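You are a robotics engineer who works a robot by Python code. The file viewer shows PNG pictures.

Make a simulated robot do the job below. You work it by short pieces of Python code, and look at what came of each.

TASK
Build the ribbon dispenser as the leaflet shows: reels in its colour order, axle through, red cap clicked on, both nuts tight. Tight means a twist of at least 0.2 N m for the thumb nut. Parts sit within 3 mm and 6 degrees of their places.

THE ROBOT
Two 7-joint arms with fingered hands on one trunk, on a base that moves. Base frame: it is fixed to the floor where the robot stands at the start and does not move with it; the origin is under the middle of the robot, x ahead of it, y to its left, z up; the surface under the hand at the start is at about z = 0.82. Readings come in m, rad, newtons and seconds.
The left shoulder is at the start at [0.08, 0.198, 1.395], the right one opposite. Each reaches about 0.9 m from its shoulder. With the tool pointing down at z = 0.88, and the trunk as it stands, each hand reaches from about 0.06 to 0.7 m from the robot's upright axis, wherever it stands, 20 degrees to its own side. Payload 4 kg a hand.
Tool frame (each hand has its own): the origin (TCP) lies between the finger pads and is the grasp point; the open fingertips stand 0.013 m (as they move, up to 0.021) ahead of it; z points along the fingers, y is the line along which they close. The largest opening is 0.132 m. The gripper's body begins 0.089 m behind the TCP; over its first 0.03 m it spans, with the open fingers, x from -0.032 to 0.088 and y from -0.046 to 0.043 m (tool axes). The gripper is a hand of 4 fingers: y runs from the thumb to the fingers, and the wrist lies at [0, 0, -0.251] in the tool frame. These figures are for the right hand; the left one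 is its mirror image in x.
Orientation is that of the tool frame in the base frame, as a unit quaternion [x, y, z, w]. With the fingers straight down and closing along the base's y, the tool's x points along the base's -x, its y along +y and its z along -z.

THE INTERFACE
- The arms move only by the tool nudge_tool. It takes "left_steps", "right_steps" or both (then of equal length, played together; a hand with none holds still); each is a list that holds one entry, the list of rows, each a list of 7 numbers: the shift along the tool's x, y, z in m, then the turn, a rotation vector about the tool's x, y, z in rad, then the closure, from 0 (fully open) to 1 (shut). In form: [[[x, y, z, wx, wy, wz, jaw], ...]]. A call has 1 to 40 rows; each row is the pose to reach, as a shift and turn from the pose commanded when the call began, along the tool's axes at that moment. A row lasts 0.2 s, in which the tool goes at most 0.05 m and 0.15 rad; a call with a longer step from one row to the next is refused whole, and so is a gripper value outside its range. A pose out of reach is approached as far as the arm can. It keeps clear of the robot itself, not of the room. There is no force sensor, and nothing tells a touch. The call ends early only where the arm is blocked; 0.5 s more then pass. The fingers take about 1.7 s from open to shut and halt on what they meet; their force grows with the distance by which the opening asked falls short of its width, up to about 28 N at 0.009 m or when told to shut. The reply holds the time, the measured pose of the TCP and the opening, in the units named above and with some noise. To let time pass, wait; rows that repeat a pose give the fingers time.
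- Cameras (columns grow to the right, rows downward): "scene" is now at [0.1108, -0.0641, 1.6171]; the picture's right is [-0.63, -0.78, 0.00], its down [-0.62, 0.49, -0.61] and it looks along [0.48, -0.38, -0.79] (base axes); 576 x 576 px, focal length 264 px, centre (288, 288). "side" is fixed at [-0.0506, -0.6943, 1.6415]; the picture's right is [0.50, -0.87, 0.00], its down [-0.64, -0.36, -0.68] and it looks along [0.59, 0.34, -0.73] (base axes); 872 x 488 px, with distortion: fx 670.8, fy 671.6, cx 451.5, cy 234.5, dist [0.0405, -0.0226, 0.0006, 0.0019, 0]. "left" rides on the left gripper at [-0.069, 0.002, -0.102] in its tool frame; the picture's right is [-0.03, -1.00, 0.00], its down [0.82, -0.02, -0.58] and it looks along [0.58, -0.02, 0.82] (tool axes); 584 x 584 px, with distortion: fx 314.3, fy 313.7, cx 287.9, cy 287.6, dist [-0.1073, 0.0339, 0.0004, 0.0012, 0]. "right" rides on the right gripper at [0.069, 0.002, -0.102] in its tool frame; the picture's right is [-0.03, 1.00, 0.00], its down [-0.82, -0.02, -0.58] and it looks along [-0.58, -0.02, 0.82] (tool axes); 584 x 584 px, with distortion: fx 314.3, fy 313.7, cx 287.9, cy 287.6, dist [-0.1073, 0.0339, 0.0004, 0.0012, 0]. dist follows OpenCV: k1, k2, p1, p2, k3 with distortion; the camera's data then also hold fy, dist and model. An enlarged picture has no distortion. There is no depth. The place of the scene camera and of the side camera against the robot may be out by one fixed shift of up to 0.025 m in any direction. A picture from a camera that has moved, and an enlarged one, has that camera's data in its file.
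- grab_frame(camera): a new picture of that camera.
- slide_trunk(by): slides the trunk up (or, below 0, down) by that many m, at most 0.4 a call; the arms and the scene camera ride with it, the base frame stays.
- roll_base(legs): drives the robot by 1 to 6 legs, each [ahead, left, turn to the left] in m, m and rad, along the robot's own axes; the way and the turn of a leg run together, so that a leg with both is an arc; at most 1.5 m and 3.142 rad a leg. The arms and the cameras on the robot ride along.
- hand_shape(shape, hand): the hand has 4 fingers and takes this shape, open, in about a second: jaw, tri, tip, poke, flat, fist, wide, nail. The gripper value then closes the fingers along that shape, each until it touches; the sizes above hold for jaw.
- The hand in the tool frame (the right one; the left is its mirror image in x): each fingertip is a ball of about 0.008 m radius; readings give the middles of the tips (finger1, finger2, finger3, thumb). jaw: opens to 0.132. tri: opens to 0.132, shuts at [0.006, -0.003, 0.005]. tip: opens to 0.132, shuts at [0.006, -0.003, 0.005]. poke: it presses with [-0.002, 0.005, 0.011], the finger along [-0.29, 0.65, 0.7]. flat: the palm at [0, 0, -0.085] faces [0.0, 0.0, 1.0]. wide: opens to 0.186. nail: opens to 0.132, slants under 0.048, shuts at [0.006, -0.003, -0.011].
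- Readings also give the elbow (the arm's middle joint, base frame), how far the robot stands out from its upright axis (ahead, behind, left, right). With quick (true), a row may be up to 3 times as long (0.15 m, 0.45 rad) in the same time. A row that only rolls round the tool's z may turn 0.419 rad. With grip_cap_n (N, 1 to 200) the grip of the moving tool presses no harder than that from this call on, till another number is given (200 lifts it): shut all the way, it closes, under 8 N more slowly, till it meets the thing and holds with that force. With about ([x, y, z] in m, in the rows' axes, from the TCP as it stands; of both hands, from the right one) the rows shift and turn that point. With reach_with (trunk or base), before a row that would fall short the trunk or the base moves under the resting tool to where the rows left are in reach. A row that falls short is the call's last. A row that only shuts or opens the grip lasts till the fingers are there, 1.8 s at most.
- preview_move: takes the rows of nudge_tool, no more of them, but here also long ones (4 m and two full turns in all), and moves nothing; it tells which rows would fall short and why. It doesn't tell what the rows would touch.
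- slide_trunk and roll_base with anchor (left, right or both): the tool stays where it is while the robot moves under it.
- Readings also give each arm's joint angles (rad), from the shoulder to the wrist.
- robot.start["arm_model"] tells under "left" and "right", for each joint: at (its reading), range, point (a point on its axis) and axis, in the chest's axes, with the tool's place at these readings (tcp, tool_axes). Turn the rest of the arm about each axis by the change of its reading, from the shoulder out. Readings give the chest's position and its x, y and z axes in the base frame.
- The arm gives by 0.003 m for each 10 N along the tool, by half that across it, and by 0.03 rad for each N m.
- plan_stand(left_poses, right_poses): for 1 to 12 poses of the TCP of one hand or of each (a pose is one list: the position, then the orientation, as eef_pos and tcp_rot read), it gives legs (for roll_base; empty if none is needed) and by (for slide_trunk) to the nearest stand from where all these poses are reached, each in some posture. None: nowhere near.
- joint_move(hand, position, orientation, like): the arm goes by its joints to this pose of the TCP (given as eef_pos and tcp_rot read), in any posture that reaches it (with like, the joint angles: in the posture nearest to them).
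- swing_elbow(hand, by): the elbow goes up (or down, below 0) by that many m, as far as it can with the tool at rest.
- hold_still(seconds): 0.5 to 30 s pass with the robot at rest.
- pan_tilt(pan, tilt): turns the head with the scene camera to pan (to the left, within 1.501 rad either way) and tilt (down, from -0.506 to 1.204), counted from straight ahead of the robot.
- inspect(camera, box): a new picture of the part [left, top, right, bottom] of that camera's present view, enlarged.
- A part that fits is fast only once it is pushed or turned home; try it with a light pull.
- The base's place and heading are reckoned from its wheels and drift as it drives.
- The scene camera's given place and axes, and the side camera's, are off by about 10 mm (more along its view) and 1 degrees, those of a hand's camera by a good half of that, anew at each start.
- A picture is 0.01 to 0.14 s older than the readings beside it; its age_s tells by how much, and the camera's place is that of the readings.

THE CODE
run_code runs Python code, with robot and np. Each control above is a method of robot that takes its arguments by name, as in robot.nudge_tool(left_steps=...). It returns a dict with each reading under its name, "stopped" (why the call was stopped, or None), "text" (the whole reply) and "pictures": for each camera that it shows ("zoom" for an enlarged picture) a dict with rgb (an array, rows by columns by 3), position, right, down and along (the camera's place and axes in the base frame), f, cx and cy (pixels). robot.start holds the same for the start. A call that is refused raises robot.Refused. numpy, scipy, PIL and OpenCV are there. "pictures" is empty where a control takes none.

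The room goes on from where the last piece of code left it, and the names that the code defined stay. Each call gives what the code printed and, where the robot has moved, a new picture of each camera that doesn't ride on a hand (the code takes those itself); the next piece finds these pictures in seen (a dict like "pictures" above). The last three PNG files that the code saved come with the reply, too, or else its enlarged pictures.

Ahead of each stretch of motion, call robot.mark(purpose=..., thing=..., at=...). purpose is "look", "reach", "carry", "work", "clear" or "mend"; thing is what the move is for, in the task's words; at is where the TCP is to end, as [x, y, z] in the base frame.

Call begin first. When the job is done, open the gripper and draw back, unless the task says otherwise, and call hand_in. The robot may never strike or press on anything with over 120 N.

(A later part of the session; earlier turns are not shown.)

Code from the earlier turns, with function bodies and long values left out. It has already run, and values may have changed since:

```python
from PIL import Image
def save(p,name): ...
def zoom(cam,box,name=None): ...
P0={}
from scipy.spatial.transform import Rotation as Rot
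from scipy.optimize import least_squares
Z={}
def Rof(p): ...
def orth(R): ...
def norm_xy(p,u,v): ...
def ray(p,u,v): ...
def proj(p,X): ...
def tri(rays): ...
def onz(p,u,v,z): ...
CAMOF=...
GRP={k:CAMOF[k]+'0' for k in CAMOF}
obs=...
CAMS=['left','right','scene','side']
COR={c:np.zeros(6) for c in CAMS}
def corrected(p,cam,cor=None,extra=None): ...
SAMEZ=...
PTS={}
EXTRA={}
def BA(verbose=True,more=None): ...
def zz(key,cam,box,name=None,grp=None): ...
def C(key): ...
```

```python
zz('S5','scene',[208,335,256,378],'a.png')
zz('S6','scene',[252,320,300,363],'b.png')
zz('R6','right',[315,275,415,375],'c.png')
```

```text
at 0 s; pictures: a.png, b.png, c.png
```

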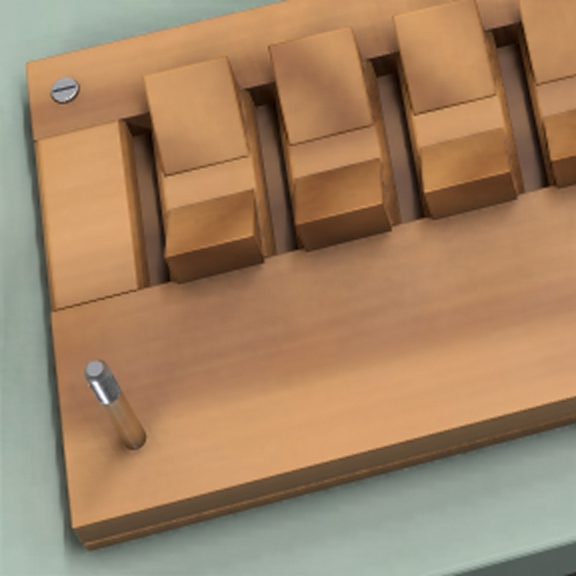

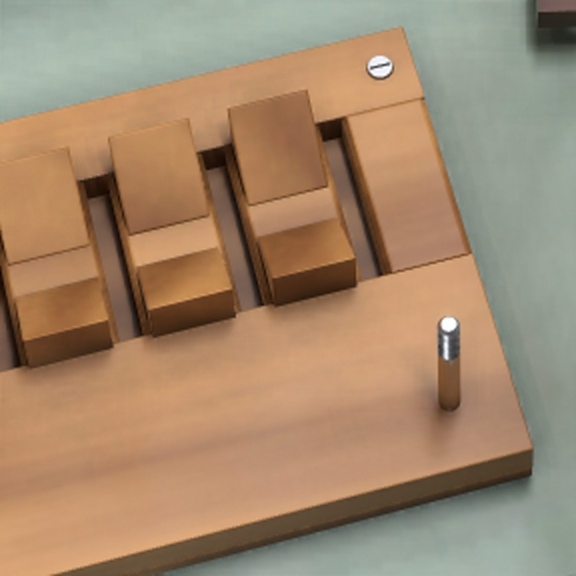

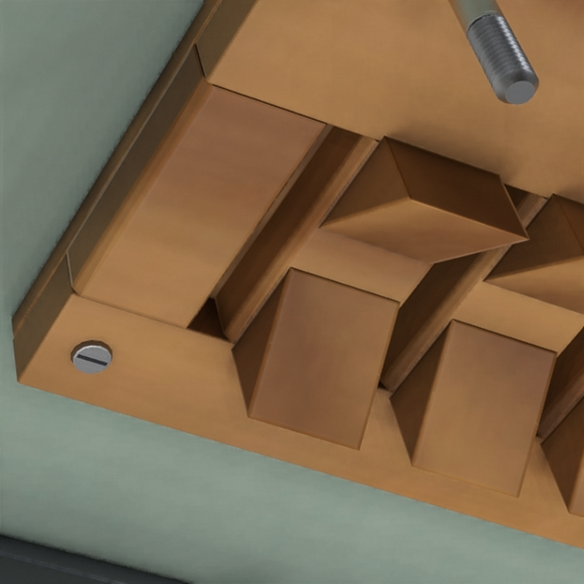

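```python
obs['screwL'].append(('S5',64.5,90)); obs['screwR']+= [('S6',380,67),('R6',91.5,357)]
obs['studL'].append(('S5',95,369)); obs['studR']+=[('S6',449,324),('R6',518,92)]
obs.update({
'cBR':[('S6',403,27),('R6',18,382),('L2',475,473)],
'cBL':[('S5',27,63),('L1',328,79)],
'cFR':[('S6',532,449),('R1',329,57)],
'cFL':[('S5',74,527),('L1',123,486)],
# wedge 6 (rightmost): back wedge top corners, front wedge top corners
'w6bR':[('S6',307,90),('R6',249,416)],
'w6bL':[('S6',229,107),('R6',360,449)],
'w6fR':[('S6',355,259),('R6',409,198)],
'w6fL':[('S6',271,278),('R6',528,239)],
'w6iR':[('S6',328,186),('R6',290,268)],
'w6iL':[('S6',250,204),('R6',399,302)],
'w1bL':[('S5',145,75),('L1',397,232)],
'w1bR':[('S5',226,57),('L1',468,268)],
'w1fL':[('S5',165,256),('L1',301,399)],
'w1fR':[('S5',254,236),('L1',363,428)],
'w1iL':[('S5',164,175),('L1',347,288)],
'w1iR':[('S5',247,156),('L1',412,320)],
# plate holes on the right faces (plates numbered from left 1..7)
'h7':[('R4',131.5,293),('D4',557.5,329)],
'h6':[('R4',254,320),('D4',504,282)],
'h5':[('R4',373,346),('D4',453,235)],
'h4':[('R4',488,371),('R5',109,290),('D4',403,190)],
'h3':[('R5',216,313),('D4',355,147)],
'h1':[('R5',419,357),('D4',263,66)],
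# plate 7, right face corners: top near, top far, shoulder near, bottom near
'p7tn':[('R4',171,284),('D4',504,342)],
'p7tf':[('R4',94,399),('D4',610,274)],
'p7sn':[('R4',181,239),('D4',492,362)],
'p7bn':[('R4',179,109),('D4',492,421)],
'p5tn':[('R4',441,366),('D4',388,228)],
'p5tf':[('R4',331,493),('D4',517,161)],
'p5sn':[('R4',454,318),('D4',377,252)],
'p5bn':[('R4',421,153),('D4',378,331)],
'rackFR':[('R4',132,80),('D4',505,451)],
'rackBR':[('R4',37,248),('D4',651,364)],
})
SAMEZ+= [['cBR','cBL','cFR','cFL'],['w6bR','w6bL','w6fR','w6fL','w1bL','w1bR','w1fL','w1fR']]
BA(verbose=False)
def baseframe():
    global BO,BU,BV
    BU=(PTS['screwL']-PTS['screwR'])+(PTS['studL']-PTS['studR']); BU[2]=0; BU/=np.linalg.norm(BU)
    BV=np.array([BU[1],-BU[0],0.])
    BO=(PTS['screwL']+PTS['screwR'])/2; BO[2]=np.mean([PTS[k][2] for k in ['cBR','cBL','cFR','cFL']])
def toB(X): 
    d=np.array(X)-BO; return np.array([d@BU,d@BV,d[...,2]]).T
def frB(u,v,z): return BO+u*BU+v*BV+np.array([0,0,z])
baseframe(); print(BO,BU,np.degrees(np.arctan2(BU[1],BU[0])))
for n in PTS: print(n,np.round(toB(PTS[n])*1000,1))
print(COR)
```

```text
[ 0.5234 -0.2313  0.8407] [0.3953 0.9185 0.    ] 66.71345659295791
screwL [119.8   0.    1.4]
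screwR [-119.8   -0.     1.4]
studL [ 112.  -103.3   46.2]
studR [-111.9 -103.3   46.2]
sp1 [158.3 -61.6   4.9]
barL [-183.9   13.2    5.8]
bh1 [-210.1    6.4    5.8]
bh2 [-242.8   -1.4    5.8]
bh3 [-275.8   -9.4    5.8]
bh4 [-308.7  -17.6    5.8]
bh5 [-341.4  -25.6    5.8]
green [-205.7  150.8    4.2]
white [-292.   144.6    4.2]
purple [-102.5  212.     4.2]
blue [  2.9 216.9   4.2]
cap [ 81.4 192.6   1.5]
nut1 [-308.9  220.4   -4.6]
red [-348.5  316.5    4.2]
nut2 [-391.2  457.    -4.6]
sp2 [-333.   457.1    4.9]
leafR [-280.2  273.   -14.1]
cBR [-129.4   12.     0.1]
cBL [129.7  12.1  -0.1]
cFR [-129.4 -122.4   -0. ]
cFL [ 129.3 -122.     0. ]
w6bR [-96.1 -11.   17.8]
w6bL [-73.5 -10.9  17.9]
w6fR [-96.3 -64.6  17.7]
w6fL [-73.2 -64.2  17.6]
w6iR [-96.1 -32.6   0.9]
w6iL [-73.8 -32.8   1.2]
w1bL [ 96.  -10.9  17.7]
w1bR [ 73.6 -11.   17.8]
w1fL [ 96.2 -64.2  17.8]
w1fR [ 73.5 -64.6  17.6]
w1iL [ 96.3 -32.9   2. ]
w1iR [ 73.7 -33.    1.9]
h7 [-127.6  110.3   33.7]
h6 [-94.1 109.2  34.2]
h5 [-59.6 109.4  33.7]
h4 [-25.4 108.9  33.7]
h3 [  8.7 108.5  33.6]
h1 [ 75.9 106.4  34.3]
p7tn [-129.4   80.8   48.8]
p7tf [-127.   137.8   47.2]
p7sn [-128.9   75.3   40.3]
p7bn [-127.7   76.8    1.2]
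p5tn [-61.9  75.8  57.6]
p5tf [-57.7 144.1  55.3]
p5sn [-59.4  70.8  47.6]
p5bn [-61.   68.8   2.1]
rackFR [-142.9   71.6    0.4]
rackBR [-141.6  149.6   -0.3]
{'left': array([ 0.0013,  0.0043, -0.0002, -0.0023,  0.002 , -0.0035]), 'right': array([ 0.0029,  0.0013,  0.0083,  0.0031, -0.0021,  0.0026]), 'scene': array([ 0.0103, -0.0076, -0.0148,  0.0013, -0.0087,  0.0021]), 'side': array([ 0.0036,  0.008 , -0.0207,  0.0095,  0.0053,  0.0104])}
at 0 s; pictures: none, as the robot has not moved
```

```python
def width(key,a,b,z): return np.linalg.norm(onz(C(key),*a,z)-onz(C(key),*b,z))
zr=PTS['green'][2]
print('reel',width('D2',(597,243),(717,243),zr),width('R2',(319,288),(448,296),zr),width('S3',(121,469),(224,469),zr),'hole',width('D2',(639,245),(676,245),zr))
print('cap',width('D2',(375,70),(420,70),PTS['cap'][2]),width('S4',(38,254),(83,254),PTS['cap'][2]))
print('nut',width('D3',(155,257),(214,257),PTS['nut1'][2]),width('R2',(116,308),(173,312),PTS['nut1'][2]))
print('sp',width('L1',(90,290),(148,290),PTS['sp1'][2]),width('L1',(106,290),(132,290),PTS['sp1'][2]))
print('stud',width('S6',(438,330),(460,330),PTS['studR'][2]))
X,e=tri([ray(C('R2'),506,193),ray(C('D1'),353,23),ray(C('S2'),391,210)]);print('axle tip',X,toB(X),e); PTS['axtip']=X
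for uv in [(252,68),(299,53),(512,440),(460,459),(474,423),(448,375)]:
    print('bar',toB(onz(C('D1'),*uv,PTS['barL'][2])))
for uv in [(540,338),(567,381)]:
    print('axle',toB(onz(C('D1'),*uv,X[2])))
print('axle d',width('D1',(456,200),(470,193),X[2]),'head',width('D1',(527,357),(569,335),X[2]))
print('table z', [tri([ray(C('R4'),135,29),ray(C('D4'),504,478)])], tri([ray(C('S6'),531,474),ray(C('R1'),319,40)]))
zoom('side',[455,275,535,330],'a.png')
zoom('side',[500,380,600,440],'b.png')
zoom('side',[520,150,610,210],'c.png')
```

```text
reel 0.05808096001706361 0.05868381659177028 0.05805389137693833 hole 0.017893500478773035
cap 0.023559088241924167 0.024946745695822996
nut 0.02765900808607231 0.026894331823282335
sp 0.0172685516037661 0.00774107484727975
stud 0.0056178665627508355
axle tip [ 0.5179 -0.4192  0.8424] [-0.1748  0.0692  0.0017] [np.float64(0.0006923758696943087), np.float64(0.00020651928523223614), np.float64(0.0005719471319992206)]
bar [-0.1678  0.0032  0.0058]
bar [-0.1754  0.0301  0.0058]
bar [-0.4176 -0.0311  0.0058]
bar [-0.4098 -0.0566  0.0058]
bar [-0.4002 -0.0395  0.0058]
bar [-0.374  -0.0329  0.0058]
axle [-0.3851  0.0175  0.0017]
axle [-0.41    0.0121  0.0017]
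axle d 0.008726942419092472 head 0.024765376544201075
table z [(array([ 0.5332, -0.3903,  0.8234]), [np.float64(0.0002615668131152849), np.float64(0.00026156681311562086)])] (array([ 0.36  , -0.3016,  0.8251]), [np.float64(9.502074495724449e-05), np.float64(9.502074495729643e-05)])
at 0 s; pictures: a.png, b.png, c.png
```

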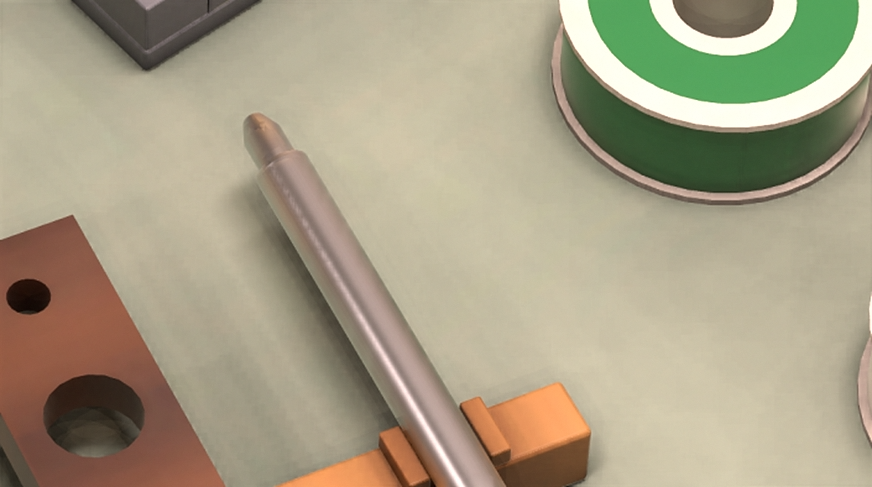

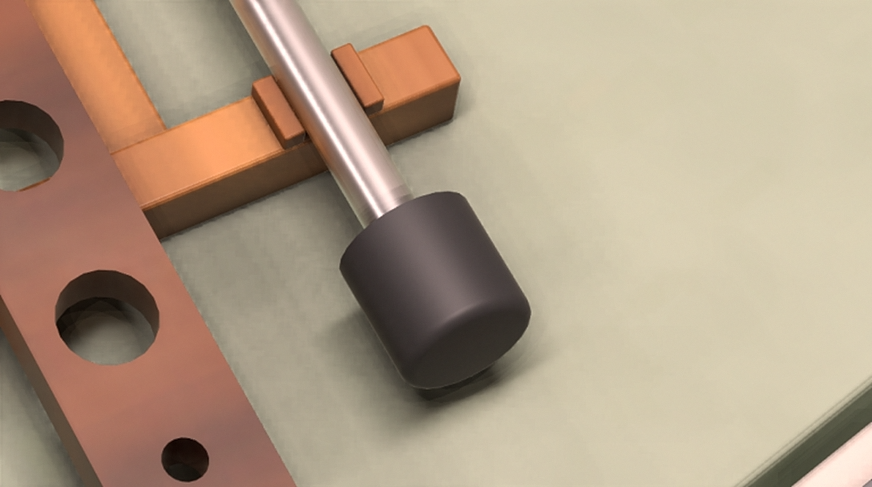

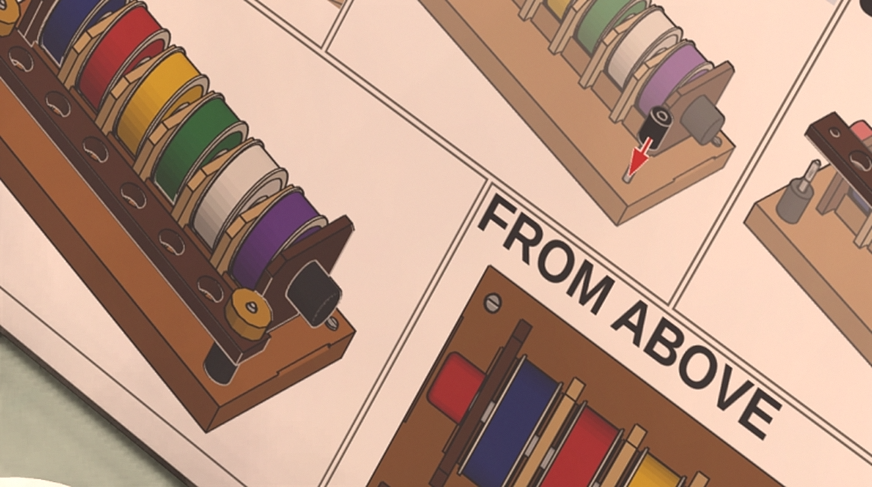

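```python
X,e=tri([ray(C('scene'),245,523),ray(C('left'),225,246),ray(C('right'),528,20)]);print('button',X,e)
zb=X[2]-0.01
for uv in [(226,298),(300,300),(200,240),(330,290),(262,228)]: print('left',uv,onz(C('left'),*uv,zb))
for uv in [(297,456),(226,520),(320,470),(240,495)]: print('scene',uv,onz(C('scene'),*uv,zb))
ZT=BO[2]-0.016
for nm,uv in [('table FL',(195,396)),('table front',(330,361)),('leafL',(203,282)),('table BR',(321,222)),('ntable',(0,452)),('bag',(107,340))]:
    print(nm,toB(onz(C('scene'),*uv,ZT)))
for nm,uv in [('table front',(445,487)),('table BR',(795,275)),('table right',(548,480)),('leafL',(456,144))]:
    print(nm,toB(onz(C('side'),*uv,ZT)))
for nm,a,b in [('leaf TR',(296,186),(720,107))]:
    print(nm,toB(tri([ray(C('scene'),*a),ray(C('side'),*b)])[0]))
PTS['yellow']=onz(C('D3'),291,381,PTS['green'][2]); print('yellow',toB(PTS['yellow']))
print('robot in B',toB([0,0,0]))
for uv in [(345,441),(240,425)]: print('leg',toB(onz(C('side' if uv[0]>300 else 'scene'),*uv,0)))
AM=robot.start['arm_model']
def fk(hand,q,full=False):
    m=AM[hand]; R=np.eye(3); t=np.zeros(3); pts=[];axs=[]
    for i in range(7):
        a=np.array(m['axis'][i]);a/=np.linalg.norm(a); p=np.array(m['point'][i])
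        pts.append(R@p+t); axs.append(R@a)
        Ri=Rot.from_rotvec(a*(q[i]-m['at'][i])).as_matrix()
        t=R@(p-Ri@p)+t; R=R@Ri
    tcp=R@np.array(m['tcp'])+t; T=R@orth(np.array(m['tool_axes']).T)
    return (tcp,T,np.array(pts),np.array(axs)) if full else (tcp,T)
print(fk('left',AM['left']['at']))
```

```text
button [0.1415 0.1269 0.2608] [np.float64(0.0007200850126495), np.float64(0.0015186040521804668), np.float64(0.001301174289522054)]
left (226, 298) [-0.0756  0.142   0.2508]
left (300, 300) [-0.0761 -0.1267  0.2508]
left (200, 240) [0.1573 0.2073 0.2508]
left (330, 290) [-0.0279 -0.2308  0.2508]
left (262, 228) [0.2039 0.0066 0.2508]
scene (297, 456) [ 0.1851 -0.1736  0.2508]
scene (226, 520) [0.1953 0.1822 0.2508]
scene (320, 470) [ 0.0839 -0.2184  0.2508]
scene (240, 495) [0.2269 0.0973 0.2508]
table FL [ 0.1928 -0.1589 -0.016 ]
table front [-0.2291 -0.1639 -0.016 ]
leafL [ 0.1385  0.2759 -0.016 ]
table BR [-0.4359  0.5006 -0.016 ]
ntable [ 0.6972 -0.1672 -0.016 ]
bag [ 0.4706  0.1063 -0.016 ]
table front [-0.3869 -0.149  -0.016 ]
table BR [-0.4521  0.4975 -0.016 ]
table right [-0.4584 -0.0413 -0.016 ]
leafL [ 0.1368  0.2756 -0.016 ]
leaf TR [-0.2817  0.4157  0.2466]
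yellow [-0.3909  0.199   0.0042]
robot in B [ 0.0056 -0.5723 -0.8407]
leg [ 0.1525 -0.0789 -0.8407]
leg [ 0.1737 -0.0874 -0.8407]
(array([ 0.5498, -0.0613, -0.3439]), array([[-1.    , -0.0001,  0.0029],
       [-0.0001,  1.    , -0.0013],
       [-0.0029, -0.0013, -1.    ]]))
at 0 s; pictures: none, as the robot has not moved
```

```python
UP=np.array([0,0,1.])
def Rtool(z,x):
    z=np.array(z,float);z/=np.linalg.norm(z);x=np.array(x,float);x=x-z*(x@z);x/=np.linalg.norm(x)
    return np.array([x,np.cross(z,x),z]).T
def Rcam(hand,z,camdir): return Rtool(z,np.array(camdir)*(1 if hand=='right' else -1))
def hd(a): # horizontal direction, a deg from +v toward +u (left)
    a=np.radians(a); return np.cos(a)*BV+np.sin(a)*BU
def Rpitch(hand,az,e):
    # fingers point toward azimuth az, e deg below horizontal (90 = down, >90 leaning back); camera on upper/forward side
    e=np.radians(e); d=hd(az)
    return Rcam(hand,np.cos(e)*d-np.sin(e)*UP,np.sin(e)*d+np.cos(e)*UP)
def ik(hand,p,R,q0,it=60):
    lo,hi=np.array(AM[hand]['range']).T; q=np.clip(np.array(q0,float),lo,hi)
    for k in range(it):
        t,T,pts,axs=fk(hand,q,True)
        e=np.r_[p-t,0.3*Rot.from_matrix(R@T.T).as_rotvec()]
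        if np.linalg.norm(e)<1e-4: break
        J=np.r_[np.cross(axs,t-pts).T,0.3*axs.T]
        w=np.ones(7)
        for _ in range(3):
            Jw=J*w; dq=w*(Jw.T@np.linalg.solve(Jw@Jw.T+1e-4*np.eye(6),e))
            bad=((q<=lo+1e-6)&(dq<0))|((q>=hi-1e-6)&(dq>0))
            if not bad.any(): break
            w[bad]=0
        m=np.abs(dq).max()
        if m>0.4: dq*=0.4/m
        q=np.clip(q+dq,lo,hi)
    return q,np.linalg.norm(e)
def chest(stand):
    u,v,h,zc=stand; o=frB(u,v,0); o[2]=zc; d=hd(h); return o,np.array([d,np.cross(UP,d),UP]).T
rng=np.random.default_rng(0)
def reach(hand,p,R,stand,n=6):
    o,Rc=chest(stand); lo,hi=np.array(AM[hand]['range']).T; best=None
    for k in range(n):
        q0=np.array(AM[hand]['at']) if k==0 else lo+(hi-lo)*rng.uniform(.2,.8,7)
        q,e=ik(hand,Rc.T@(p-o),Rc.T@R,q0)
        m=np.minimum(q-lo,hi-q).min()
        s=(e<5e-4,m if e<5e-4 else -e)
        if best is None or s>best[0]: best=(s,q)
    return best
def keyposes():
    K=[]
    for h in ['left','right']:
        for nm,u,v in [('rack1',.074,.107),('rack7',-.13,.11),('slot1',.102,-.038),('slot7',-.102,-.038)]: K.append((h,nm,frB(u,v,.045),Rpitch(h,180,90)))
    for nm in ['blue','purple','green','white','yellow','red']: K.append(('right',nm,PTS[nm]-[0,0,.01],Rpitch('right',0,30)))
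    for nm in ['blue','purple']: K.append(('left',nm,PTS[nm]-[0,0,.01],Rpitch('left',0,30)))
    K.append(('right','pl1',frB(.085,-.038,.034),Rpitch('right',-90,120)))
    K.append(('right','pl5',frB(-.051,-.038,.034),Rpitch('right',-90,120)))
    K.append(('right','pl6',frB(-.085,-.038,.034),Rpitch('right',90,120)))
    K.append(('left','pl6',frB(-.085,-.038,.034),Rpitch('left',90,120)))
    K.append(('left','pl1',frB(.085,-.038,.034),Rpitch('left',-90,120)))
    K.append(('right','axle',frB(-.37,.02,0),Rpitch('right',-90,90)))
    K.append(('right','axle2',frB(-.32,-.038,.034),Rpitch('right',-90,90)))
    K.append(('left','capput',frB(.115,-.038,.034),Rpitch('left',-90,45)))
    K.append(('right','sp2',PTS['sp2'],Rpitch('right',15,50)))
    K.append(('right','nut2',PTS['nut2'],Rpitch('right',0,55)))
    K.append(('right','nutR',frB(-.112,-.103,.035),Rpitch('right',180,90)))
    K.append(('right','nutL',frB(.112,-.103,.035),Rpitch('right',180,90)))
    return K
for st in [(-.17,-.42,0,1.394),(-.17,-.42,0,1.25)]:
    print(st)
    for h,nm,p,R in keyposes():
        s,q=reach(h,p,R,st); print('  ',h,nm,s[0],round(s[1],3),np.round(q,2))
```

```text
(-0.17, -0.42, 0, 1.394)
   left rack1 True 0.515 [0.1  0.13 0.47 1.18 2.35 2.23 0.68]
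   left rack7 True 0.78 [-0.34  0.16  0.64  0.89  0.71 -2.08 -0.53]
   left slot1 True 0.31 [ 0.24 -0.05 -0.01  2.01  2.11  2.55  0.31]
   left slot7 True 0.521 [-0.41 -0.36  0.68  1.53  0.87 -2.34 -0.3 ]
   right rack1 False -0.033 [-0.78  0.94 -0.06  0.61  0.52 -1.75 -0.28]
   right rack7 True 0.3 [-0.48  0.61 -0.15  1.27  0.75 -2.16 -0.34]
   right slot1 True 0.577 [-0.99  0.64  0.28  0.61  0.59 -1.85  0.01]
   right slot7 True 0.532 [-0.72 -0.31  1.13  0.84  0.69 -2.04 -0.17]
   right blue False -0.017 [-0.82  1.09 -0.44  0.19  1.35  0.75  0.33]
   right purple True 0.511 [-0.67  0.33  0.06  0.86  1.82  0.73 -0.35]
   right green True 0.585 [-0.53 -0.09  0.13  1.31  2.04  0.67 -0.62]
   right white True 0.593 [-0.27 -0.56  0.98  0.74  2.01  0.31 -0.47]
   right yellow True 0.911 [ 0.08 -0.24  0.52  1.01  0.34 -0.29  1.35]
   right red True 0.397 [-0.04  0.44 -0.06  0.83 -0.15 -0.2   1.84]
   left blue True 0.653 [-0.08 -0.26  0.78  0.69 -0.35 -0.2   2.05]
   left purple True 0.353 [-0.37  0.08  0.05  1.2  -0.67 -0.52  2.65]
   right pl1 True 0.361 [-0.82  0.36 -0.09  1.44  0.83 -1.59 -1.87]
   right pl5 True 0.359 [-0.56  0.1  -0.09  1.79  1.01 -1.82 -1.98]
   right pl6 True 0.424 [-0.93  0.34  0.53  0.61  0.62 -2.44  1.83]
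   left pl6 True 0.671 [ 0.04 -0.3   0.38  1.69  1.3  -2.19 -2.31]
   left pl1 True 0.486 [-0.22 -0.67  1.16  1.07  0.18 -2.06  0.9 ]
   right axle True 0.465 [ 0.01 -0.17  0.47  1.43  2.4   2.15 -0.76]
   right axle2 True 0.579 [-0.15 -0.57  0.93  1.39  0.76 -2.17 -2.23]
   left capput True 0.325 [ 0.71 -0.25  1.21  0.36  1.45 -2.34  0.16]
   right sp2 False -0.094 [ 0.01  0.83 -0.08  0.61  0.33 -0.78  1.47]
   right nut2 False -0.1 [-0.    0.91 -0.05  0.41  2.86  0.74 -1.7 ]
   right nutR True 0.695 [-0.82 -0.42  0.91  1.25  0.76 -2.17  0.  ]
   right nutL True 0.508 [-1.11  0.61  0.05  0.96  0.66 -1.99  0.19]
(-0.17, -0.42, 0, 1.25)
   left rack1 True 0.259 [ 0.1  -0.07  1.24  0.81  1.07 -2.6  -0.6 ]
   left rack7 True 0.366 [-0.34  0.04  1.29  0.55  0.92 -2.41 -0.32]
   left slot1 True 0.017 [ 0.24 -0.74  1.48  1.32  1.86  2.85  0.05]
   left slot7 True 0.044 [-0.41 -0.66  1.47  1.23  1.25 -2.82  0.09]
   right rack1 True 0.386 [-0.77  1.18 -0.07  0.55  2.46  2.04  1.66]
   right rack7 True 0.188 [-0.48  0.33  0.74  0.94  2.02  2.67  0.93]
   right slot1 True 0.529 [-0.99  0.52  0.75  0.57  0.87 -2.33  0.29]
   right slot7 True 0.2 [-0.71 -0.35  1.46  0.87  1.07 -2.61  0.21]
   right blue True 0.773 [-0.82  0.34  0.43  0.81  1.94  1.11 -0.73]
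   right purple True 0.749 [-0.66  0.01  0.53  1.15  2.11  1.07 -0.97]
   right green True 0.596 [-0.53 -0.35  0.55  1.56  2.27  1.03 -1.15]
   right white True 0.655 [-0.27 -0.29  0.2   1.91 -0.07 -0.96  2.19]
   right yellow True 0.823 [ 0.08 -0.24  0.37  1.67  0.33 -0.88  1.7 ]
   right red True 0.24 [-0.04  0.41 -0.21  1.56  0.16 -0.83  1.85]
   left blue True 0.774 [-0.08 -0.38  0.77  1.32  0.1  -0.78  1.89]
   left purple True 0.614 [-0.37 -0.42  1.01  1.05 -0.31 -0.8   2.39]
   right pl1 True 0.846 [-0.82  0.03  0.81  1.16  0.99 -1.96 -1.6 ]
   right pl5 True 0.634 [-0.56 -0.28  0.87  1.51  1.24 -2.23 -1.62]
   right pl6 True 0.063 [-0.93  0.19  1.33  0.1   0.85 -2.75  2.03]
   left pl6 True 0.25 [ 0.04 -0.79  1.41  1.32  1.51 -2.46 -2.03]
   left pl1 True 0.032 [-0.22 -0.66  1.25  1.42  0.68 -2.83  1.23]
   right axle True 0.27 [ 0.01 -0.47  1.25  1.19  2.09  2.59 -1.07]
   right axle2 True 0.14 [-0.15 -0.78  1.48  1.32  1.97  2.72 -1.02]
   left capput False -0.009 [ 0.71 -0.44  1.66  0.38  1.96 -2.86  0.77]
   right sp2 False -0.032 [ 0.01  0.99 -0.06  0.64  0.46 -1.04  1.52]
   right nut2 False -0.044 [ 0.02  1.11 -0.05  0.39  2.86  0.97 -1.83]
   right nutR True 0.181 [-0.81 -0.6   1.48  1.13  1.13 -2.67  0.37]
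   right nutL True 0.52 [-1.11  0.37  0.9   0.58  0.87 -2.34  0.41]
at 0 s; pictures: none, as the robot has not moved
```

```python
def keyposes():
    K=[]
    h='left'
    for nm,u,v in [('rack1',.074,.107),('rack7',-.13,.11),('slot1',.102,-.038),('slot7',-.102,-.038)]: K.append((h,nm,frB(u,v,.045),Rpitch(h,180,90)))
    for nm,az in [('blue',45),('purple',30),('green',20),('white',0),('yellow',0),('red',0)]: K.append(('right',nm,PTS[nm]-[0,0,.01],Rpitch('right',az,33)))
    for nm in ['blue','purple']: K.append(('left',nm,PTS[nm]-[0,0,.01],Rpitch('left',0,33)))
    K.append(('right','pl1',frB(.085,-.038,.034),Rpitch('right',-90,123)))
    K.append(('right','pl5',frB(-.051,-.038,.034),Rpitch('right',-90,123)))
    K.append(('left','pl6',frB(-.085,-.038,.034),Rpitch('left',90,123)))
    K.append(('right','axle',frB(-.37,.02,0),Rpitch('right',-90,90)))
    K.append(('right','axle2',frB(-.34,-.038,.034),Rpitch('right',-90,90)))
    K.append(('left','capput',frB(.115,-.038,.034),Rpitch('left',-90,55)))
    K.append(('left','cap',PTS['cap'],Rpitch('left',0,45)))
    K.append(('left','sp1',PTS['sp1'],Rpitch('left',180,90)))
    K.append(('right','bar',frB(-.29,-.013,0),Rpitch('right',-90,90)))
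    K.append(('right','sp2',PTS['sp2'],Rpitch('right',20,55)))
    K.append(('right','nut2',PTS['nut2'],Rpitch('right',0,55)))
    K.append(('right','nutR',frB(-.112,-.103,.035),Rpitch('right',180,90)))
    K.append(('right','nutL',frB(.112,-.103,.035),Rpitch('right',180,90)))
    K.append(('left','nutL',frB(.112,-.103,.035),Rpitch('left',180,90)))
    return K
for st in [(-.24,-.39,23.3,1.394),(-.24,-.39,23.3,1.28)]:
    print(st)
    for h,nm,p,R in keyposes():
        s,q=reach(h,p,R,st); print('  ',h,nm,s[0],round(s[1],3),np.round(q,2))
for uv in [(207,78),(226,97),(386,165),(402,168)]: print('leg',toB(onz(C('right'),*uv,0)))
zoom('right',[60,30,330,200],'a.png')
```

```text
(-0.24, -0.39, 23.3, 1.394)
   left rack1 True 0.82 [-0.21  0.37  0.42  0.85  0.68 -2.03 -1.09]
   left rack7 True 0.682 [-0.61  0.46  0.23  0.99  0.7  -2.08 -0.67]
   left slot1 True 0.679 [-0.06 -0.33  0.98  1.09  0.75 -2.15 -1.17]
   left slot7 True 0.475 [-0.61 -0.14  0.48  1.54  2.24  2.39  0.88]
   right blue True 0.836 [-0.26  0.04  0.38  0.87  0.41 -0.37  1.3 ]
   right purple True 0.711 [-0.19 -0.37  0.86  0.75 -0.16 -0.29  1.91]
   right green True 0.642 [-0.12 -0.41  0.19  1.59 -0.26 -0.47  2.14]
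   right white True 0.662 [-0.1  -0.49  0.21  1.62  2.13  0.68 -0.7 ]
   right yellow True 0.683 [ 0.41 -0.41  0.23  1.55  0.12 -0.43  1.66]
   right red True 0.405 [ 0.29 -0.31  1.01  0.44 -0.51 -0.21  2.25]
   left blue True 0.633 [-0.33  0.16  0.18  0.97  0.29 -0.38  1.45]
   left purple True 0.334 [-0.6   0.07  0.43  0.76  2.53  0.37 -1.06]
   right pl1 True 0.371 [-0.62  0.19 -0.08  1.64  0.73 -1.49 -1.7 ]
   right pl5 True 0.142 [-0.38 -0.01 -0.31  2.1   0.9  -1.64 -1.86]
   left pl6 True 0.249 [-0.19 -0.48  1.29  0.64  1.19 -1.94 -2.75]
   right axle True 0.565 [ 0.33 -0.59  0.66  1.63  0.72 -2.1  -2.35]
   right axle2 True 0.458 [ 0.17 -0.69  0.54  1.94  2.33  2.25 -0.57]
   left capput True 0.375 [ 0.27  0.12  0.57  0.86  1.47 -2.49  0.39]
   left cap True 0.115 [-0.15  0.44 -0.34  1.39  0.49 -0.87  1.42]
   left sp1 True 0.72 [ 0.1  -0.12  0.5   1.34  0.74 -2.14 -1.33]
   right bar True 0.602 [-0.01 -0.37  0.18  1.96  0.79 -2.22 -1.94]
   right sp2 False -0.013 [ 0.39  1.   -0.2   0.36  0.51 -0.68  1.18]
   right nut2 False -0.01 [ 0.41  1.08 -0.26  0.24  0.13 -0.51  1.69]
   right nutR True 0.574 [-0.7  -0.58  0.95  1.37  0.76 -2.17  0.3 ]
   right nutL True 0.747 [-0.9   0.41  0.42  0.78  0.64 -1.96  0.37]
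   left nutL True 0.553 [ 0.03 -0.35  0.62  1.56  2.29  2.31  0.28]
(-0.24, -0.39, 23.3, 1.28)
   left rack1 True 0.431 [-0.21  0.29  0.8   0.8   0.93 -2.43 -0.84]
   left rack7 True 0.534 [-0.61  0.27  0.93  0.64  2.28  2.33  0.91]
   left slot1 True 0.022 [-0.06 -0.3   1.09  1.27  1.86  2.84 -0.05]
   left slot7 True 0.083 [-0.61 -0.59  1.57  0.9   0.92 -2.41 -0.45]
   right blue True 0.732 [-0.26 -0.26  0.93  0.91  0.36 -0.68  1.53]
   right purple True 0.8 [-0.19 -0.35  0.6   1.45  0.13 -0.82  1.89]
   right green True 0.438 [-0.12 -0.71  0.66  1.71 -0.03 -0.79  2.06]
   right white True 0.465 [-0.1  -0.61  0.33  1.97 -0.31 -0.99  2.54]
   right yellow True 0.397 [ 0.41 -0.31 -0.06  2.12  0.24 -0.89  1.8 ]
   right red True 0.722 [ 0.29 -0.11  0.27  1.59  0.09 -0.89  1.97]
   left blue True 0.694 [-0.33  0.07  0.24  1.4   0.31 -0.84  1.68]
   left purple True 0.921 [-0.6  -0.14  0.72  1.04 -0.07 -0.75  2.08]
   right pl1 True 0.952 [-0.62 -0.02  0.5   1.56  0.88 -1.86 -1.46]
   right pl5 True 0.619 [-0.37 -0.53  0.81  1.74  1.03 -1.94 -1.63]
   left pl6 True 0.134 [-0.19 -0.3   0.87  1.39  2.6   2.73 -1.12]
   right axle True 0.321 [ 0.33 -0.79  1.1   1.64  2.13  2.54 -0.94]
   right axle2 True 0.104 [ 0.17 -1.05  1.2   1.83  2.05  2.63 -0.85]
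   left capput True 0.201 [ 0.27 -0.11  1.36  0.39  1.63 -2.66  0.58]
   left cap True 0.915 [-0.15  0.05  0.46  1.3   0.55 -1.23  1.62]
   left sp1 True 0.027 [ 0.1  -0.12  0.65  1.52  1.87  2.84 -0.21]
   right bar True 0.268 [-0.   -0.79  1.01  1.74  2.08  2.59 -0.65]
   right sp2 True 0.576 [ 0.39  0.62  0.36  0.61  0.55 -1.2   1.5 ]
   right nut2 True 0.716 [ 0.41  0.61  0.26  0.75  0.33 -1.19  1.89]
   right nutR True 0.208 [-0.7  -0.7   1.3   1.39  1.11 -2.65  0.65]
   right nutL True 0.585 [-0.9   0.28  0.91  0.62  0.83 -2.28  0.56]
   left nutL True 0.115 [ 0.03 -0.58  1.2   1.4   1.19 -2.75 -0.82]
leg [-0.4732 -0.1135 -0.8407]
leg [-0.4053 -0.0839 -0.8407]
leg [ 0.1527 -0.0859 -0.8407]
leg [ 0.2087 -0.0987 -0.8407]
at 0 s; pictures: a.png
```

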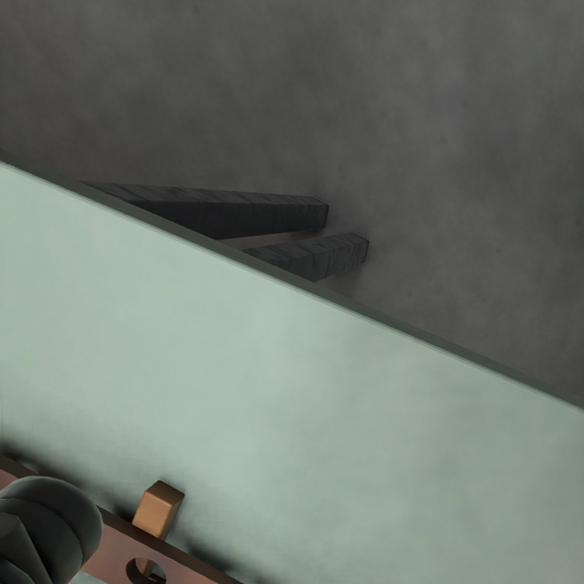

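```python
for i in range(3):
    p=robot.grab_frame(camera='left')['pictures']['left']; print(p['position'],p['right'],p['along'])
tgt=frB(-.24,-.39,0); print(tgt)
x,y,h=robot.start['robot x, y, heading']
robot.mark(purpose='reach',thing='the end plates in the rack',at=[0.5544+tgt[0],-0.064+tgt[1],1.048])
r=robot.roll_base(legs=[[float(tgt[0]-x),float(tgt[1]-y),0.0]])
print(r['text'])
r=robot.pan_tilt(pan=0.0,tilt=1.0)
print(r['text'])
LAST=r
```

```text
[ 0.6238 -0.0615  1.1507] [ 0.0263 -0.9997 -0.001 ] [-0.578  -0.0143 -0.8159]
[ 0.6238 -0.0615  1.1507] [ 0.0263 -0.9997 -0.001 ] [-0.578  -0.0143 -0.8159]
[ 0.6238 -0.0615  1.1507] [ 0.0263 -0.9997 -0.001 ] [-0.578  -0.0143 -0.8159]
[ 0.0703 -0.2976  0.8407]
time: 2.8
left_eef_pos: [0.6232, -0.3617, 1.0489]
left_tcp_rot: [0.002, 1.0, 0.001, -0.001]
left_finger_gap: 0.1319
left_shape: jaw
left_fingertips: [[-0.0177, 0.0744, 0.0047], [0.0177, 0.074, 0.0054], [0.0179, -0.0742, 0.0053], [-0.018, -0.0731, 0.0047]]
left_joint angles: [-0.504, 0.534, 0.52, 0.976, 1.946, 2.751, -2.26]
left_elbow: [0.3673, -0.2191, 1.1979]
right_eef_pos: [0.3724, -0.6838, 0.9853]
right_tcp_rot: [0.002, 1.0, 0.002, -0.001]
right_finger_gap: 0.1321
right_shape: jaw
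right_fingertips: [[0.0181, 0.0739, 0.0051], [-0.0179, 0.074, 0.0053], [-0.0185, -0.0733, 0.0052], [0.0175, -0.0746, 0.0056]]
right_joint angles: [0.702, -0.674, 1.145, 1.578, 1.887, 2.819, -0.386]
right_elbow: [0.1504, -0.4941, 1.1304]
trunk travel left (down, up): [-0.804, 0.036]
robot x, y, heading: [0.0694, -0.2964, -0.001]
stands out: [0.649, 0.275, 0.287, 0.47]
chest position: [0.0733, -0.2984, 1.3946]
chest axes: [[1.0, -0.0047, -0.0024], [0.0047, 1.0, 0.0024], [0.0024, -0.0025, 1.0]]
head pan, tilt: [-0.677, 0.909]
time: 4.2
left_eef_pos: [0.6214, -0.3619, 1.0483]
left_tcp_rot: [0.002, 1.0, 0.001, -0.001]
left_finger_gap: 0.1319
left_shape: jaw
left_fingertips: [[-0.0177, 0.0744, 0.0047], [0.0177, 0.074, 0.0054], [0.0179, -0.0742, 0.0053], [-0.018, -0.0731, 0.0047]]
left_joint angles: [-0.504, 0.532, 0.52, 0.976, 1.946, 2.751, -2.26]
left_elbow: [0.3673, -0.2191, 1.1979]
right_eef_pos: [0.3722, -0.6829, 0.9857]
right_tcp_rot: [0.002, 1.0, 0.001, -0.001]
right_finger_gap: 0.1321
right_shape: jaw
right_fingertips: [[0.0181, 0.0739, 0.0051], [-0.0179, 0.074, 0.0053], [-0.0185, -0.0733, 0.0052], [0.0175, -0.0746, 0.0056]]
right_joint angles: [0.702, -0.674, 1.145, 1.578, 1.887, 2.819, -0.386]
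right_elbow: [0.1504, -0.4941, 1.1304]
trunk travel left (down, up): [-0.804, 0.036]
robot x, y, heading: [0.0693, -0.2963, -0.001]
stands out: [0.649, 0.275, 0.288, 0.469]
chest position: [0.0713, -0.296, 1.3946]
chest axes: [[1.0, -0.0046, -0.002], [0.0046, 1.0, 0.0012], [0.002, -0.0013, 1.0]]
head pan, tilt: [0.002, 0.998]
at 4 s; pictures: scene, side
```

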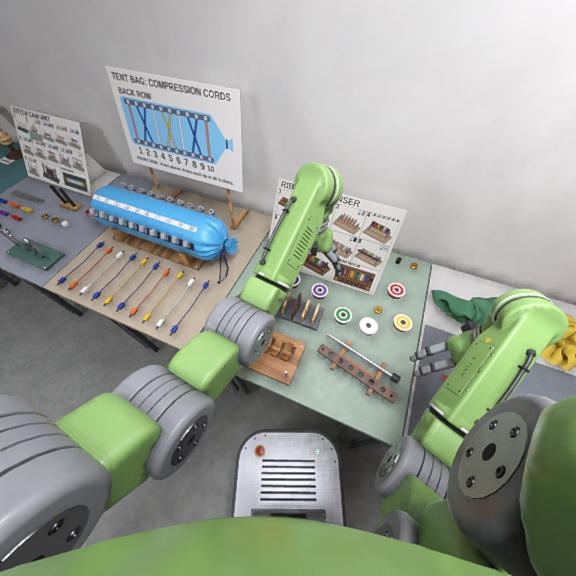

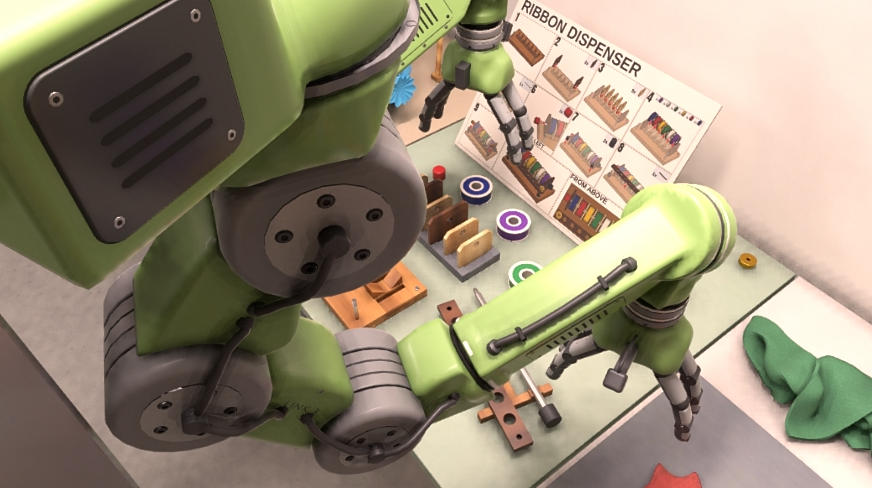

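```python
from PIL import ImageDraw
CAMS=['left','right','scene','side','scene2']; COR['scene2']=COR['scene'].copy()
T0=np.zeros(3)   # planar shift of the pictures taken before the drive
OLD={'left0','right0','scene0'}
NSHOT=[0]
def shot(cam,name=None):
    NSHOT[0]+=1; key=f'{cam}{NSHOT[0]}'
    p=robot.grab_frame(camera=cam)['pictures'][cam]
    Z[key]=p; CAMOF[key]='scene2' if cam=='scene' else cam; GRP[key]='side0' if cam=='side' else key
    if name: save(p,name)
    return key
def rawcam(key): return CAMOF[key].replace('2','')
def sub(key,box,name=None):
    NSHOT[0]+=1; k=f'z{NSHOT[0]}'
    Z[k]=zoom(rawcam(key),box,name); CAMOF[k]=CAMOF[key]; GRP[k]=GRP[key]
    assert np.allclose(Z[k]['position'],Z[key]['position'],atol=2e-4) or rawcam(key)=='side'
    return k
def applyT(q,T):
    Rz=Rot.from_rotvec([0,0,T[2]]).as_matrix(); c=np.array([.5,-.25,0]); q=dict(q)
    q['position']=Rz@(q['position']-c)+c+[T[0],T[1],0]
    for a in ['right','down','along']: q[a]=Rz@q[a]
    return q
def C(key):
    q=corrected(Z[key],CAMOF[key],extra=EXTRA.get(GRP[key]))
    return applyT(q,T0) if GRP[key] in OLD else q
SHEET={}
def tiles(items,name='a.png',T=160,cols=5,zoomf=6,mark=True):
    # items: (key, pointname)
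    SHEET.clear(); ims=[]
    for key,n in items:
        H,W=Z[key]['rgb'].shape[:2]; X=PTS[n]
        if (X-C(key)['position'])@C(key)['along']<0.01: continue
        u,v=proj(C(key),X)
        if not(4<u<W-4 and 4<v<H-4): continue
        hw,hh=W/zoomf/2,H/zoomf/2
        cu,cv=np.clip(u,hw,W-hw),np.clip(v,hh,H-hh)
        k=sub(key,[cu-hw,cv-hh,cu+hw,cv+hh])
        a,b=proj(C(k),X); x0,y0=int(round(a))-T//2,int(round(b))-T//2
        im=Image.fromarray(Z[k]['rgb']).crop((x0,y0,x0+T,y0+T)); d=ImageDraw.Draw(im)
        if mark:
            for dx,dy in[(1,0),(-1,0),(0,1),(0,-1)]: d.line([(T//2+dx*40,T//2+dy*40),(T//2+dx*55,T//2+dy*55)],fill=(0,255,255))
        d.rectangle([0,0,T-1,T-1],outline=(0,0,0)); d.rectangle([0,0,7*len(n+key)+12,11],fill=(0,0,0)); d.text((2,0),n+' '+key,fill=(255,255,0))
        i=len(ims); SHEET[i]=(k,n,x0-(i%cols)*T,y0-(i//cols)*T); ims.append(im)
        Z[k]={a:b for a,b in Z[k].items() if a!='rgb'}
    S=Image.new('RGB',(cols*T,((len(ims)-1)//cols+1)*T))
    for i,im in enumerate(ims): S.paste(im,((i%cols)*T,(i//cols)*T))
    S.save(name); SHEET['T']=T; SHEET['cols']=cols
    return dict(SHEET)
def take(sheet,pts):
    T=sheet['T']
    for x,y in pts:
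        k,n,ox,oy=sheet[int(y//T)*sheet['cols']+int(x//T)]
        obs.setdefault(n,[]).append((k,x+ox,y+oy))
kl=shot('left','a.png');kr=shot('right','b.png');ks=shot('scene')
zs=sub(ks,[235,255,425,410],'c.png')
```

```text
at 4 s; pictures: a.png, b.png, c.png
```

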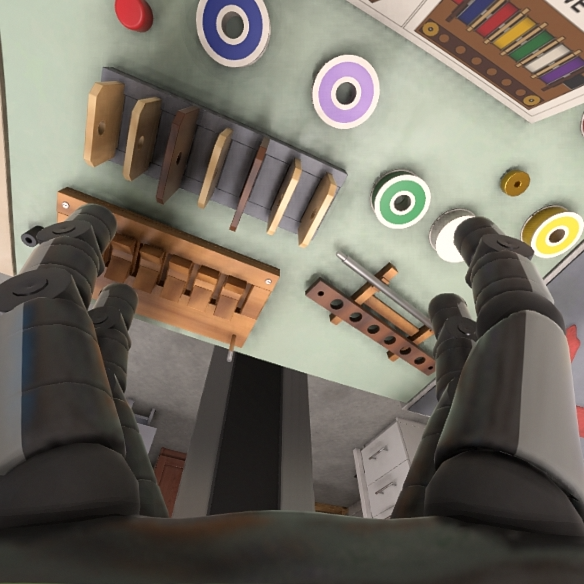

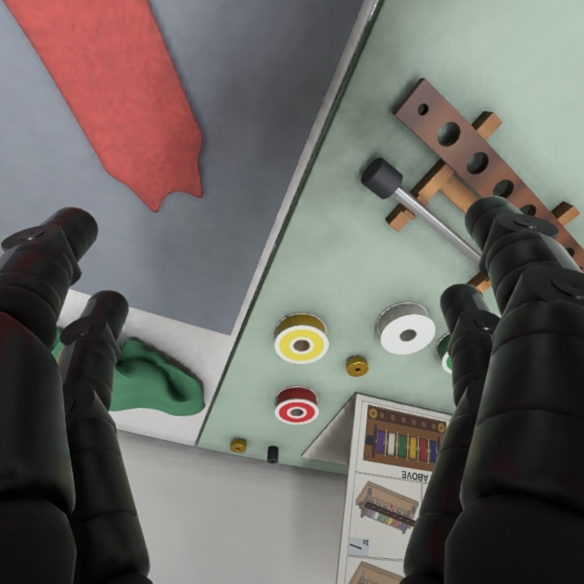

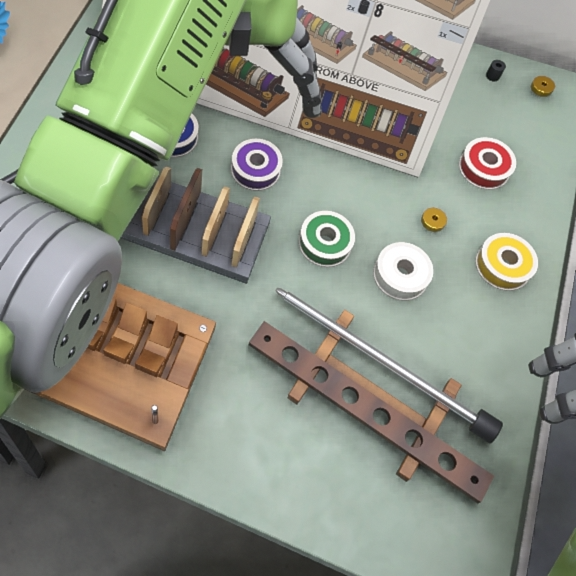

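```python
PTS['barR']=onz(C('D1'),474,423,PTS['barL'][2]); PTS['bh6']=onz(C('D1'),448,375,PTS['barL'][2])
obs['barR']=[('D1',474,423)];obs['bh6']=[('D1',448,375)];obs['yellow']=[('D3',291,381)]
SAMEZ[2].append('yellow');SAMEZ[4]+=['barR','bh6']
s1=tiles([(kl,n) for n in ['screwL','screwR','studR','sp1','barL','bh3','cBR','cBL','cFR','blue','purple','green','nut1','yellow','leafR']],'a.png',zoomf=4,T=180)
s2=tiles([(kr,n) for n in ['barR','bh6','bh5','yellow','white','red','nut1','nut2','sp2','leafR']],'b.png',zoomf=4,T=180)
s3=tiles([(ks,n) for n in ['screwR','studR','cBR','cFR','barL','barR','bh3','purple','green','white','yellow','red','nut1','nut2','sp2']],'c.png',T=160)
```

```text
at 4 s; pictures: a.png, b.png, c.png
```

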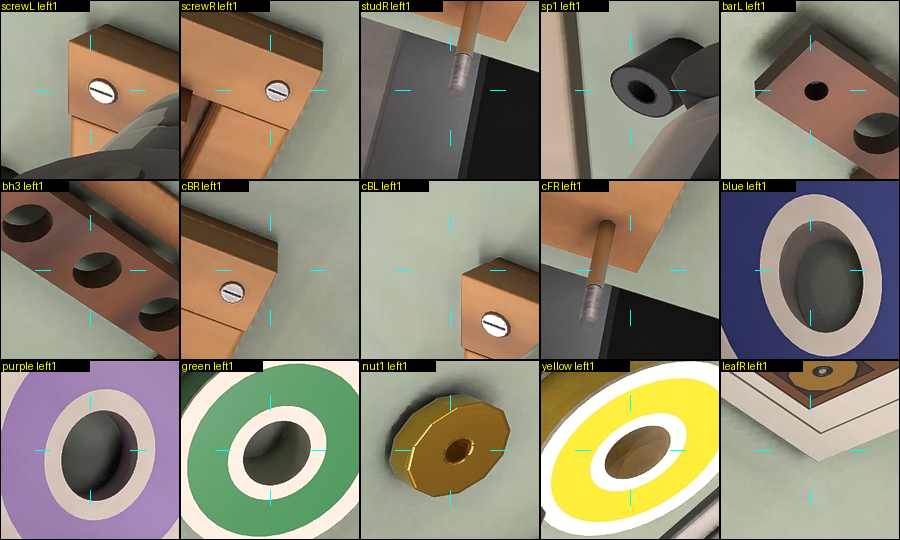

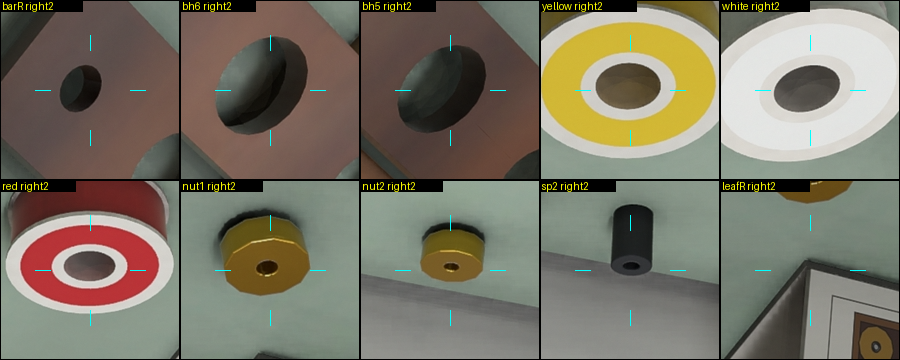

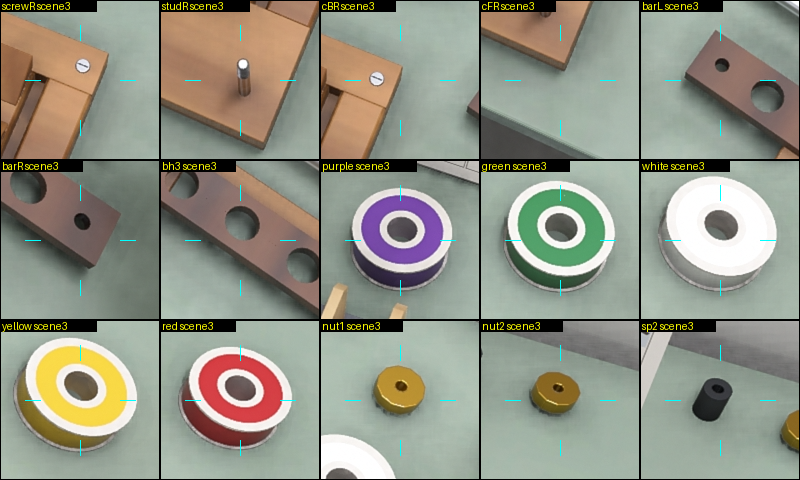

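```python
take(s1,[(103,91.5),(277,91),(456.5,93),(643,91.5),(816.5,91),(97,270),(277,272),(462,274),(637,273),(821,276),(99.5,455),(277,453),(459,451),(637.5,452),(819,461)])
take(s2,[(80.5,88.5),(261.5,85.5),(441.5,89),(628,86),(807,88.5),(89.5,266),(267,268),(451,267),(631.5,265.5)])
take(s3,[(83,66),(243.5,63),(401,66),(565,64),(722,65),(82,222),(242,223),(402,229),(561.5,227),(721,225),(81,385),(240,388),(401,386),(558.5,388),(718,389)])
from scipy.sparse import lil_matrix
SIGP=np.array([.0005]*3+[.0012]*3)
def BA(verbose=1,show=None):
    global T0
    names=[n for n in obs if len(obs[n])>=2 or any(n in g for g in SAMEZ)]
    grps=sorted({GRP[c] for n in names for c,_,_ in obs[n]}); ng=len(grps); nc=len(CAMS)
    x0=np.concatenate([COR[c] for c in CAMS]+[T0]+[EXTRA.get(g,np.zeros(6)) for g in grps]+[PTS[n] if n in PTS else tri([ray(C(c),u,v) for c,u,v in obs[n]])[0] for n in names])
    O=[(i,c,norm_xy(Z[c],u,v),Z[c]['f']) for i,n in enumerate(names) for c,u,v in obs[n]]
    oi=np.array([o[0] for o in O]); og=np.array([grps.index(GRP[o[1]]) for o in O]); oq=np.array([o[2] for o in O]); of=np.array([o[3] for o in O])
    rep={GRP[o[1]]:o[1] for o in O}
    R0=np.array([orth(Rof(Z[rep[g]])) for g in grps]); p0=np.array([Z[rep[g]]['position'] for g in grps]); gc=np.array([CAMS.index(CAMOF[rep[g]]) for g in grps]); old=np.array([g in OLD for g in grps])
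    a=6*nc; b=a+3; c_=b+6*ng
    zi=[[names.index(n) for n in g if n in names] for g in SAMEZ]
    sc=np.array([[.004]*3+[.007]*3 if c in('left','right') else [.015]*3+[.012]*3 for c in CAMS])
    def res(x,split=False):
        cor=x[:a].reshape(nc,6); T=x[a:b]; ex=x[b:c_].reshape(ng,6); X=x[c_:].reshape(-1,3)
        k=cor[gc]+ex
        p=p0+np.einsum('gij,gj->gi',R0,k[:,:3]); R=R0@Rot.from_rotvec(k[:,3:]).as_matrix()
        Rz=Rot.from_rotvec([0,0,T[2]]).as_matrix(); cc=np.array([.5,-.25,0])
        p[old]=(p[old]-cc)@Rz.T+cc+[T[0],T[1],0]; R[old]=Rz@R[old]
        d=np.einsum('oi,oij->oj',X[oi]-p[og],R[og]); r=(d[:,:2]/d[:,2:]-oq)*of[:,None]/0.8
        if split: return r*0.8
        return np.concatenate([r.ravel(),(cor/sc).ravel(),T/[.005,.005,.01],(ex/SIGP).ravel()]+[(X[z,2]-X[z,2].mean())/0.0002 for z in zi if z])
    s=least_squares(res,x0,x_scale=0.001,loss='soft_l1',f_scale=2.0,max_nfev=40); x=s.x
    for j,c in enumerate(CAMS): COR[c]=x[6*j:6*j+6].copy()
    T0=x[a:b].copy()
    for j,g in enumerate(grps): EXTRA[g]=x[b+6*j:b+6+6*j].copy()
    X=x[c_:].reshape(-1,3)
    sd=np.sqrt(np.diag(np.linalg.pinv(s.jac.T@s.jac)))
    for i,n in enumerate(names): PTS[n]=X[i].copy()
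    baseframe()
    if verbose:
        rr=res(x,True); print('rms',np.sqrt((rr**2).mean()),'T0',T0)
        for (i,c,q,f),e in zip(O,rr):
            if np.abs(e).max()>2.5: print('  big',names[i],c,GRP[c],e)
        for j,c in enumerate(CAMS): print(c,COR[c],'sd',sd[6*j:6*j+6])
        for g in grps[-12:] if verbose<2 else grps:
            if verbose>1: print(g,EXTRA[g]*1000)
        print('BO',BO,np.degrees(np.arctan2(BU[1],BU[0])))
        for i,n in enumerate(names):
            if n in (show or ['screwL','screwR']): print(n,X[i],np.round(toB(X[i])*1000,1),sd[c_+3*i:c_+3+3*i])
BA(2)
```

```text
rms 0.6805123988202946 T0 [-0.0005 -0.001   0.0016]
  big w1bL L1 left0 [3.0761 0.0633]
  big p5tn D4 side0 [2.0531 5.5944]
  big rackBR D4 side0 [-0.4599 -2.5618]
left [ 0.0013  0.0036 -0.0001  0.0011 -0.     -0.005 ] sd [0.0032 0.004  0.0031 0.0022 0.0025 0.0033]
right [ 0.0039  0.0013  0.0095  0.0022 -0.0058  0.0031] sd [0.0034 0.0031 0.0038 0.0018 0.0028 0.0033]
scene [ 0.0087 -0.0065 -0.0137  0.0022 -0.0077  0.0022] sd [0.0038 0.0033 0.006  0.0021 0.0032 0.0035]
side [ 0.0051  0.0082 -0.0209  0.0088  0.0051  0.0096] sd [0.0041 0.0035 0.0073 0.0023 0.0033 0.0033]
scene2 [ 0.0095  0.0022 -0.0164  0.0049 -0.0079  0.004 ] sd [0.0042 0.0037 0.006  0.0032 0.0036 0.0038]
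left0 [ 0.2977  0.1566  0.0944 -0.2448  0.5083  0.2532]
left1 [-0.2745 -0.1037 -0.0962  0.279  -0.5096 -0.3958]
right0 [ 0.3029 -0.1397  0.559   0.5276  0.4078  0.0359]
right2 [-0.2423  0.16   -0.4267 -0.4592 -0.5763  0.0525]
scene0 [ 0.0093 -0.007  -0.0139  0.0215 -0.0733  0.0221]
scene3 [ 0.0101  0.0024 -0.016   0.048  -0.0754  0.0397]
side0 [ 0.0056  0.0088 -0.0191  0.0824  0.0501  0.089 ]
BO [ 0.5242 -0.2322  0.8392] 66.78727099755494
screwL [ 0.5714 -0.1221  0.8402] [119.8   0.    1. ] [0.0036 0.0043 0.0043]
screwR [ 0.4769 -0.3423  0.8402] [-119.8   -0.     1. ] [0.0033 0.0032 0.0043]
at 4 s; pictures: none, as the robot has not moved
```

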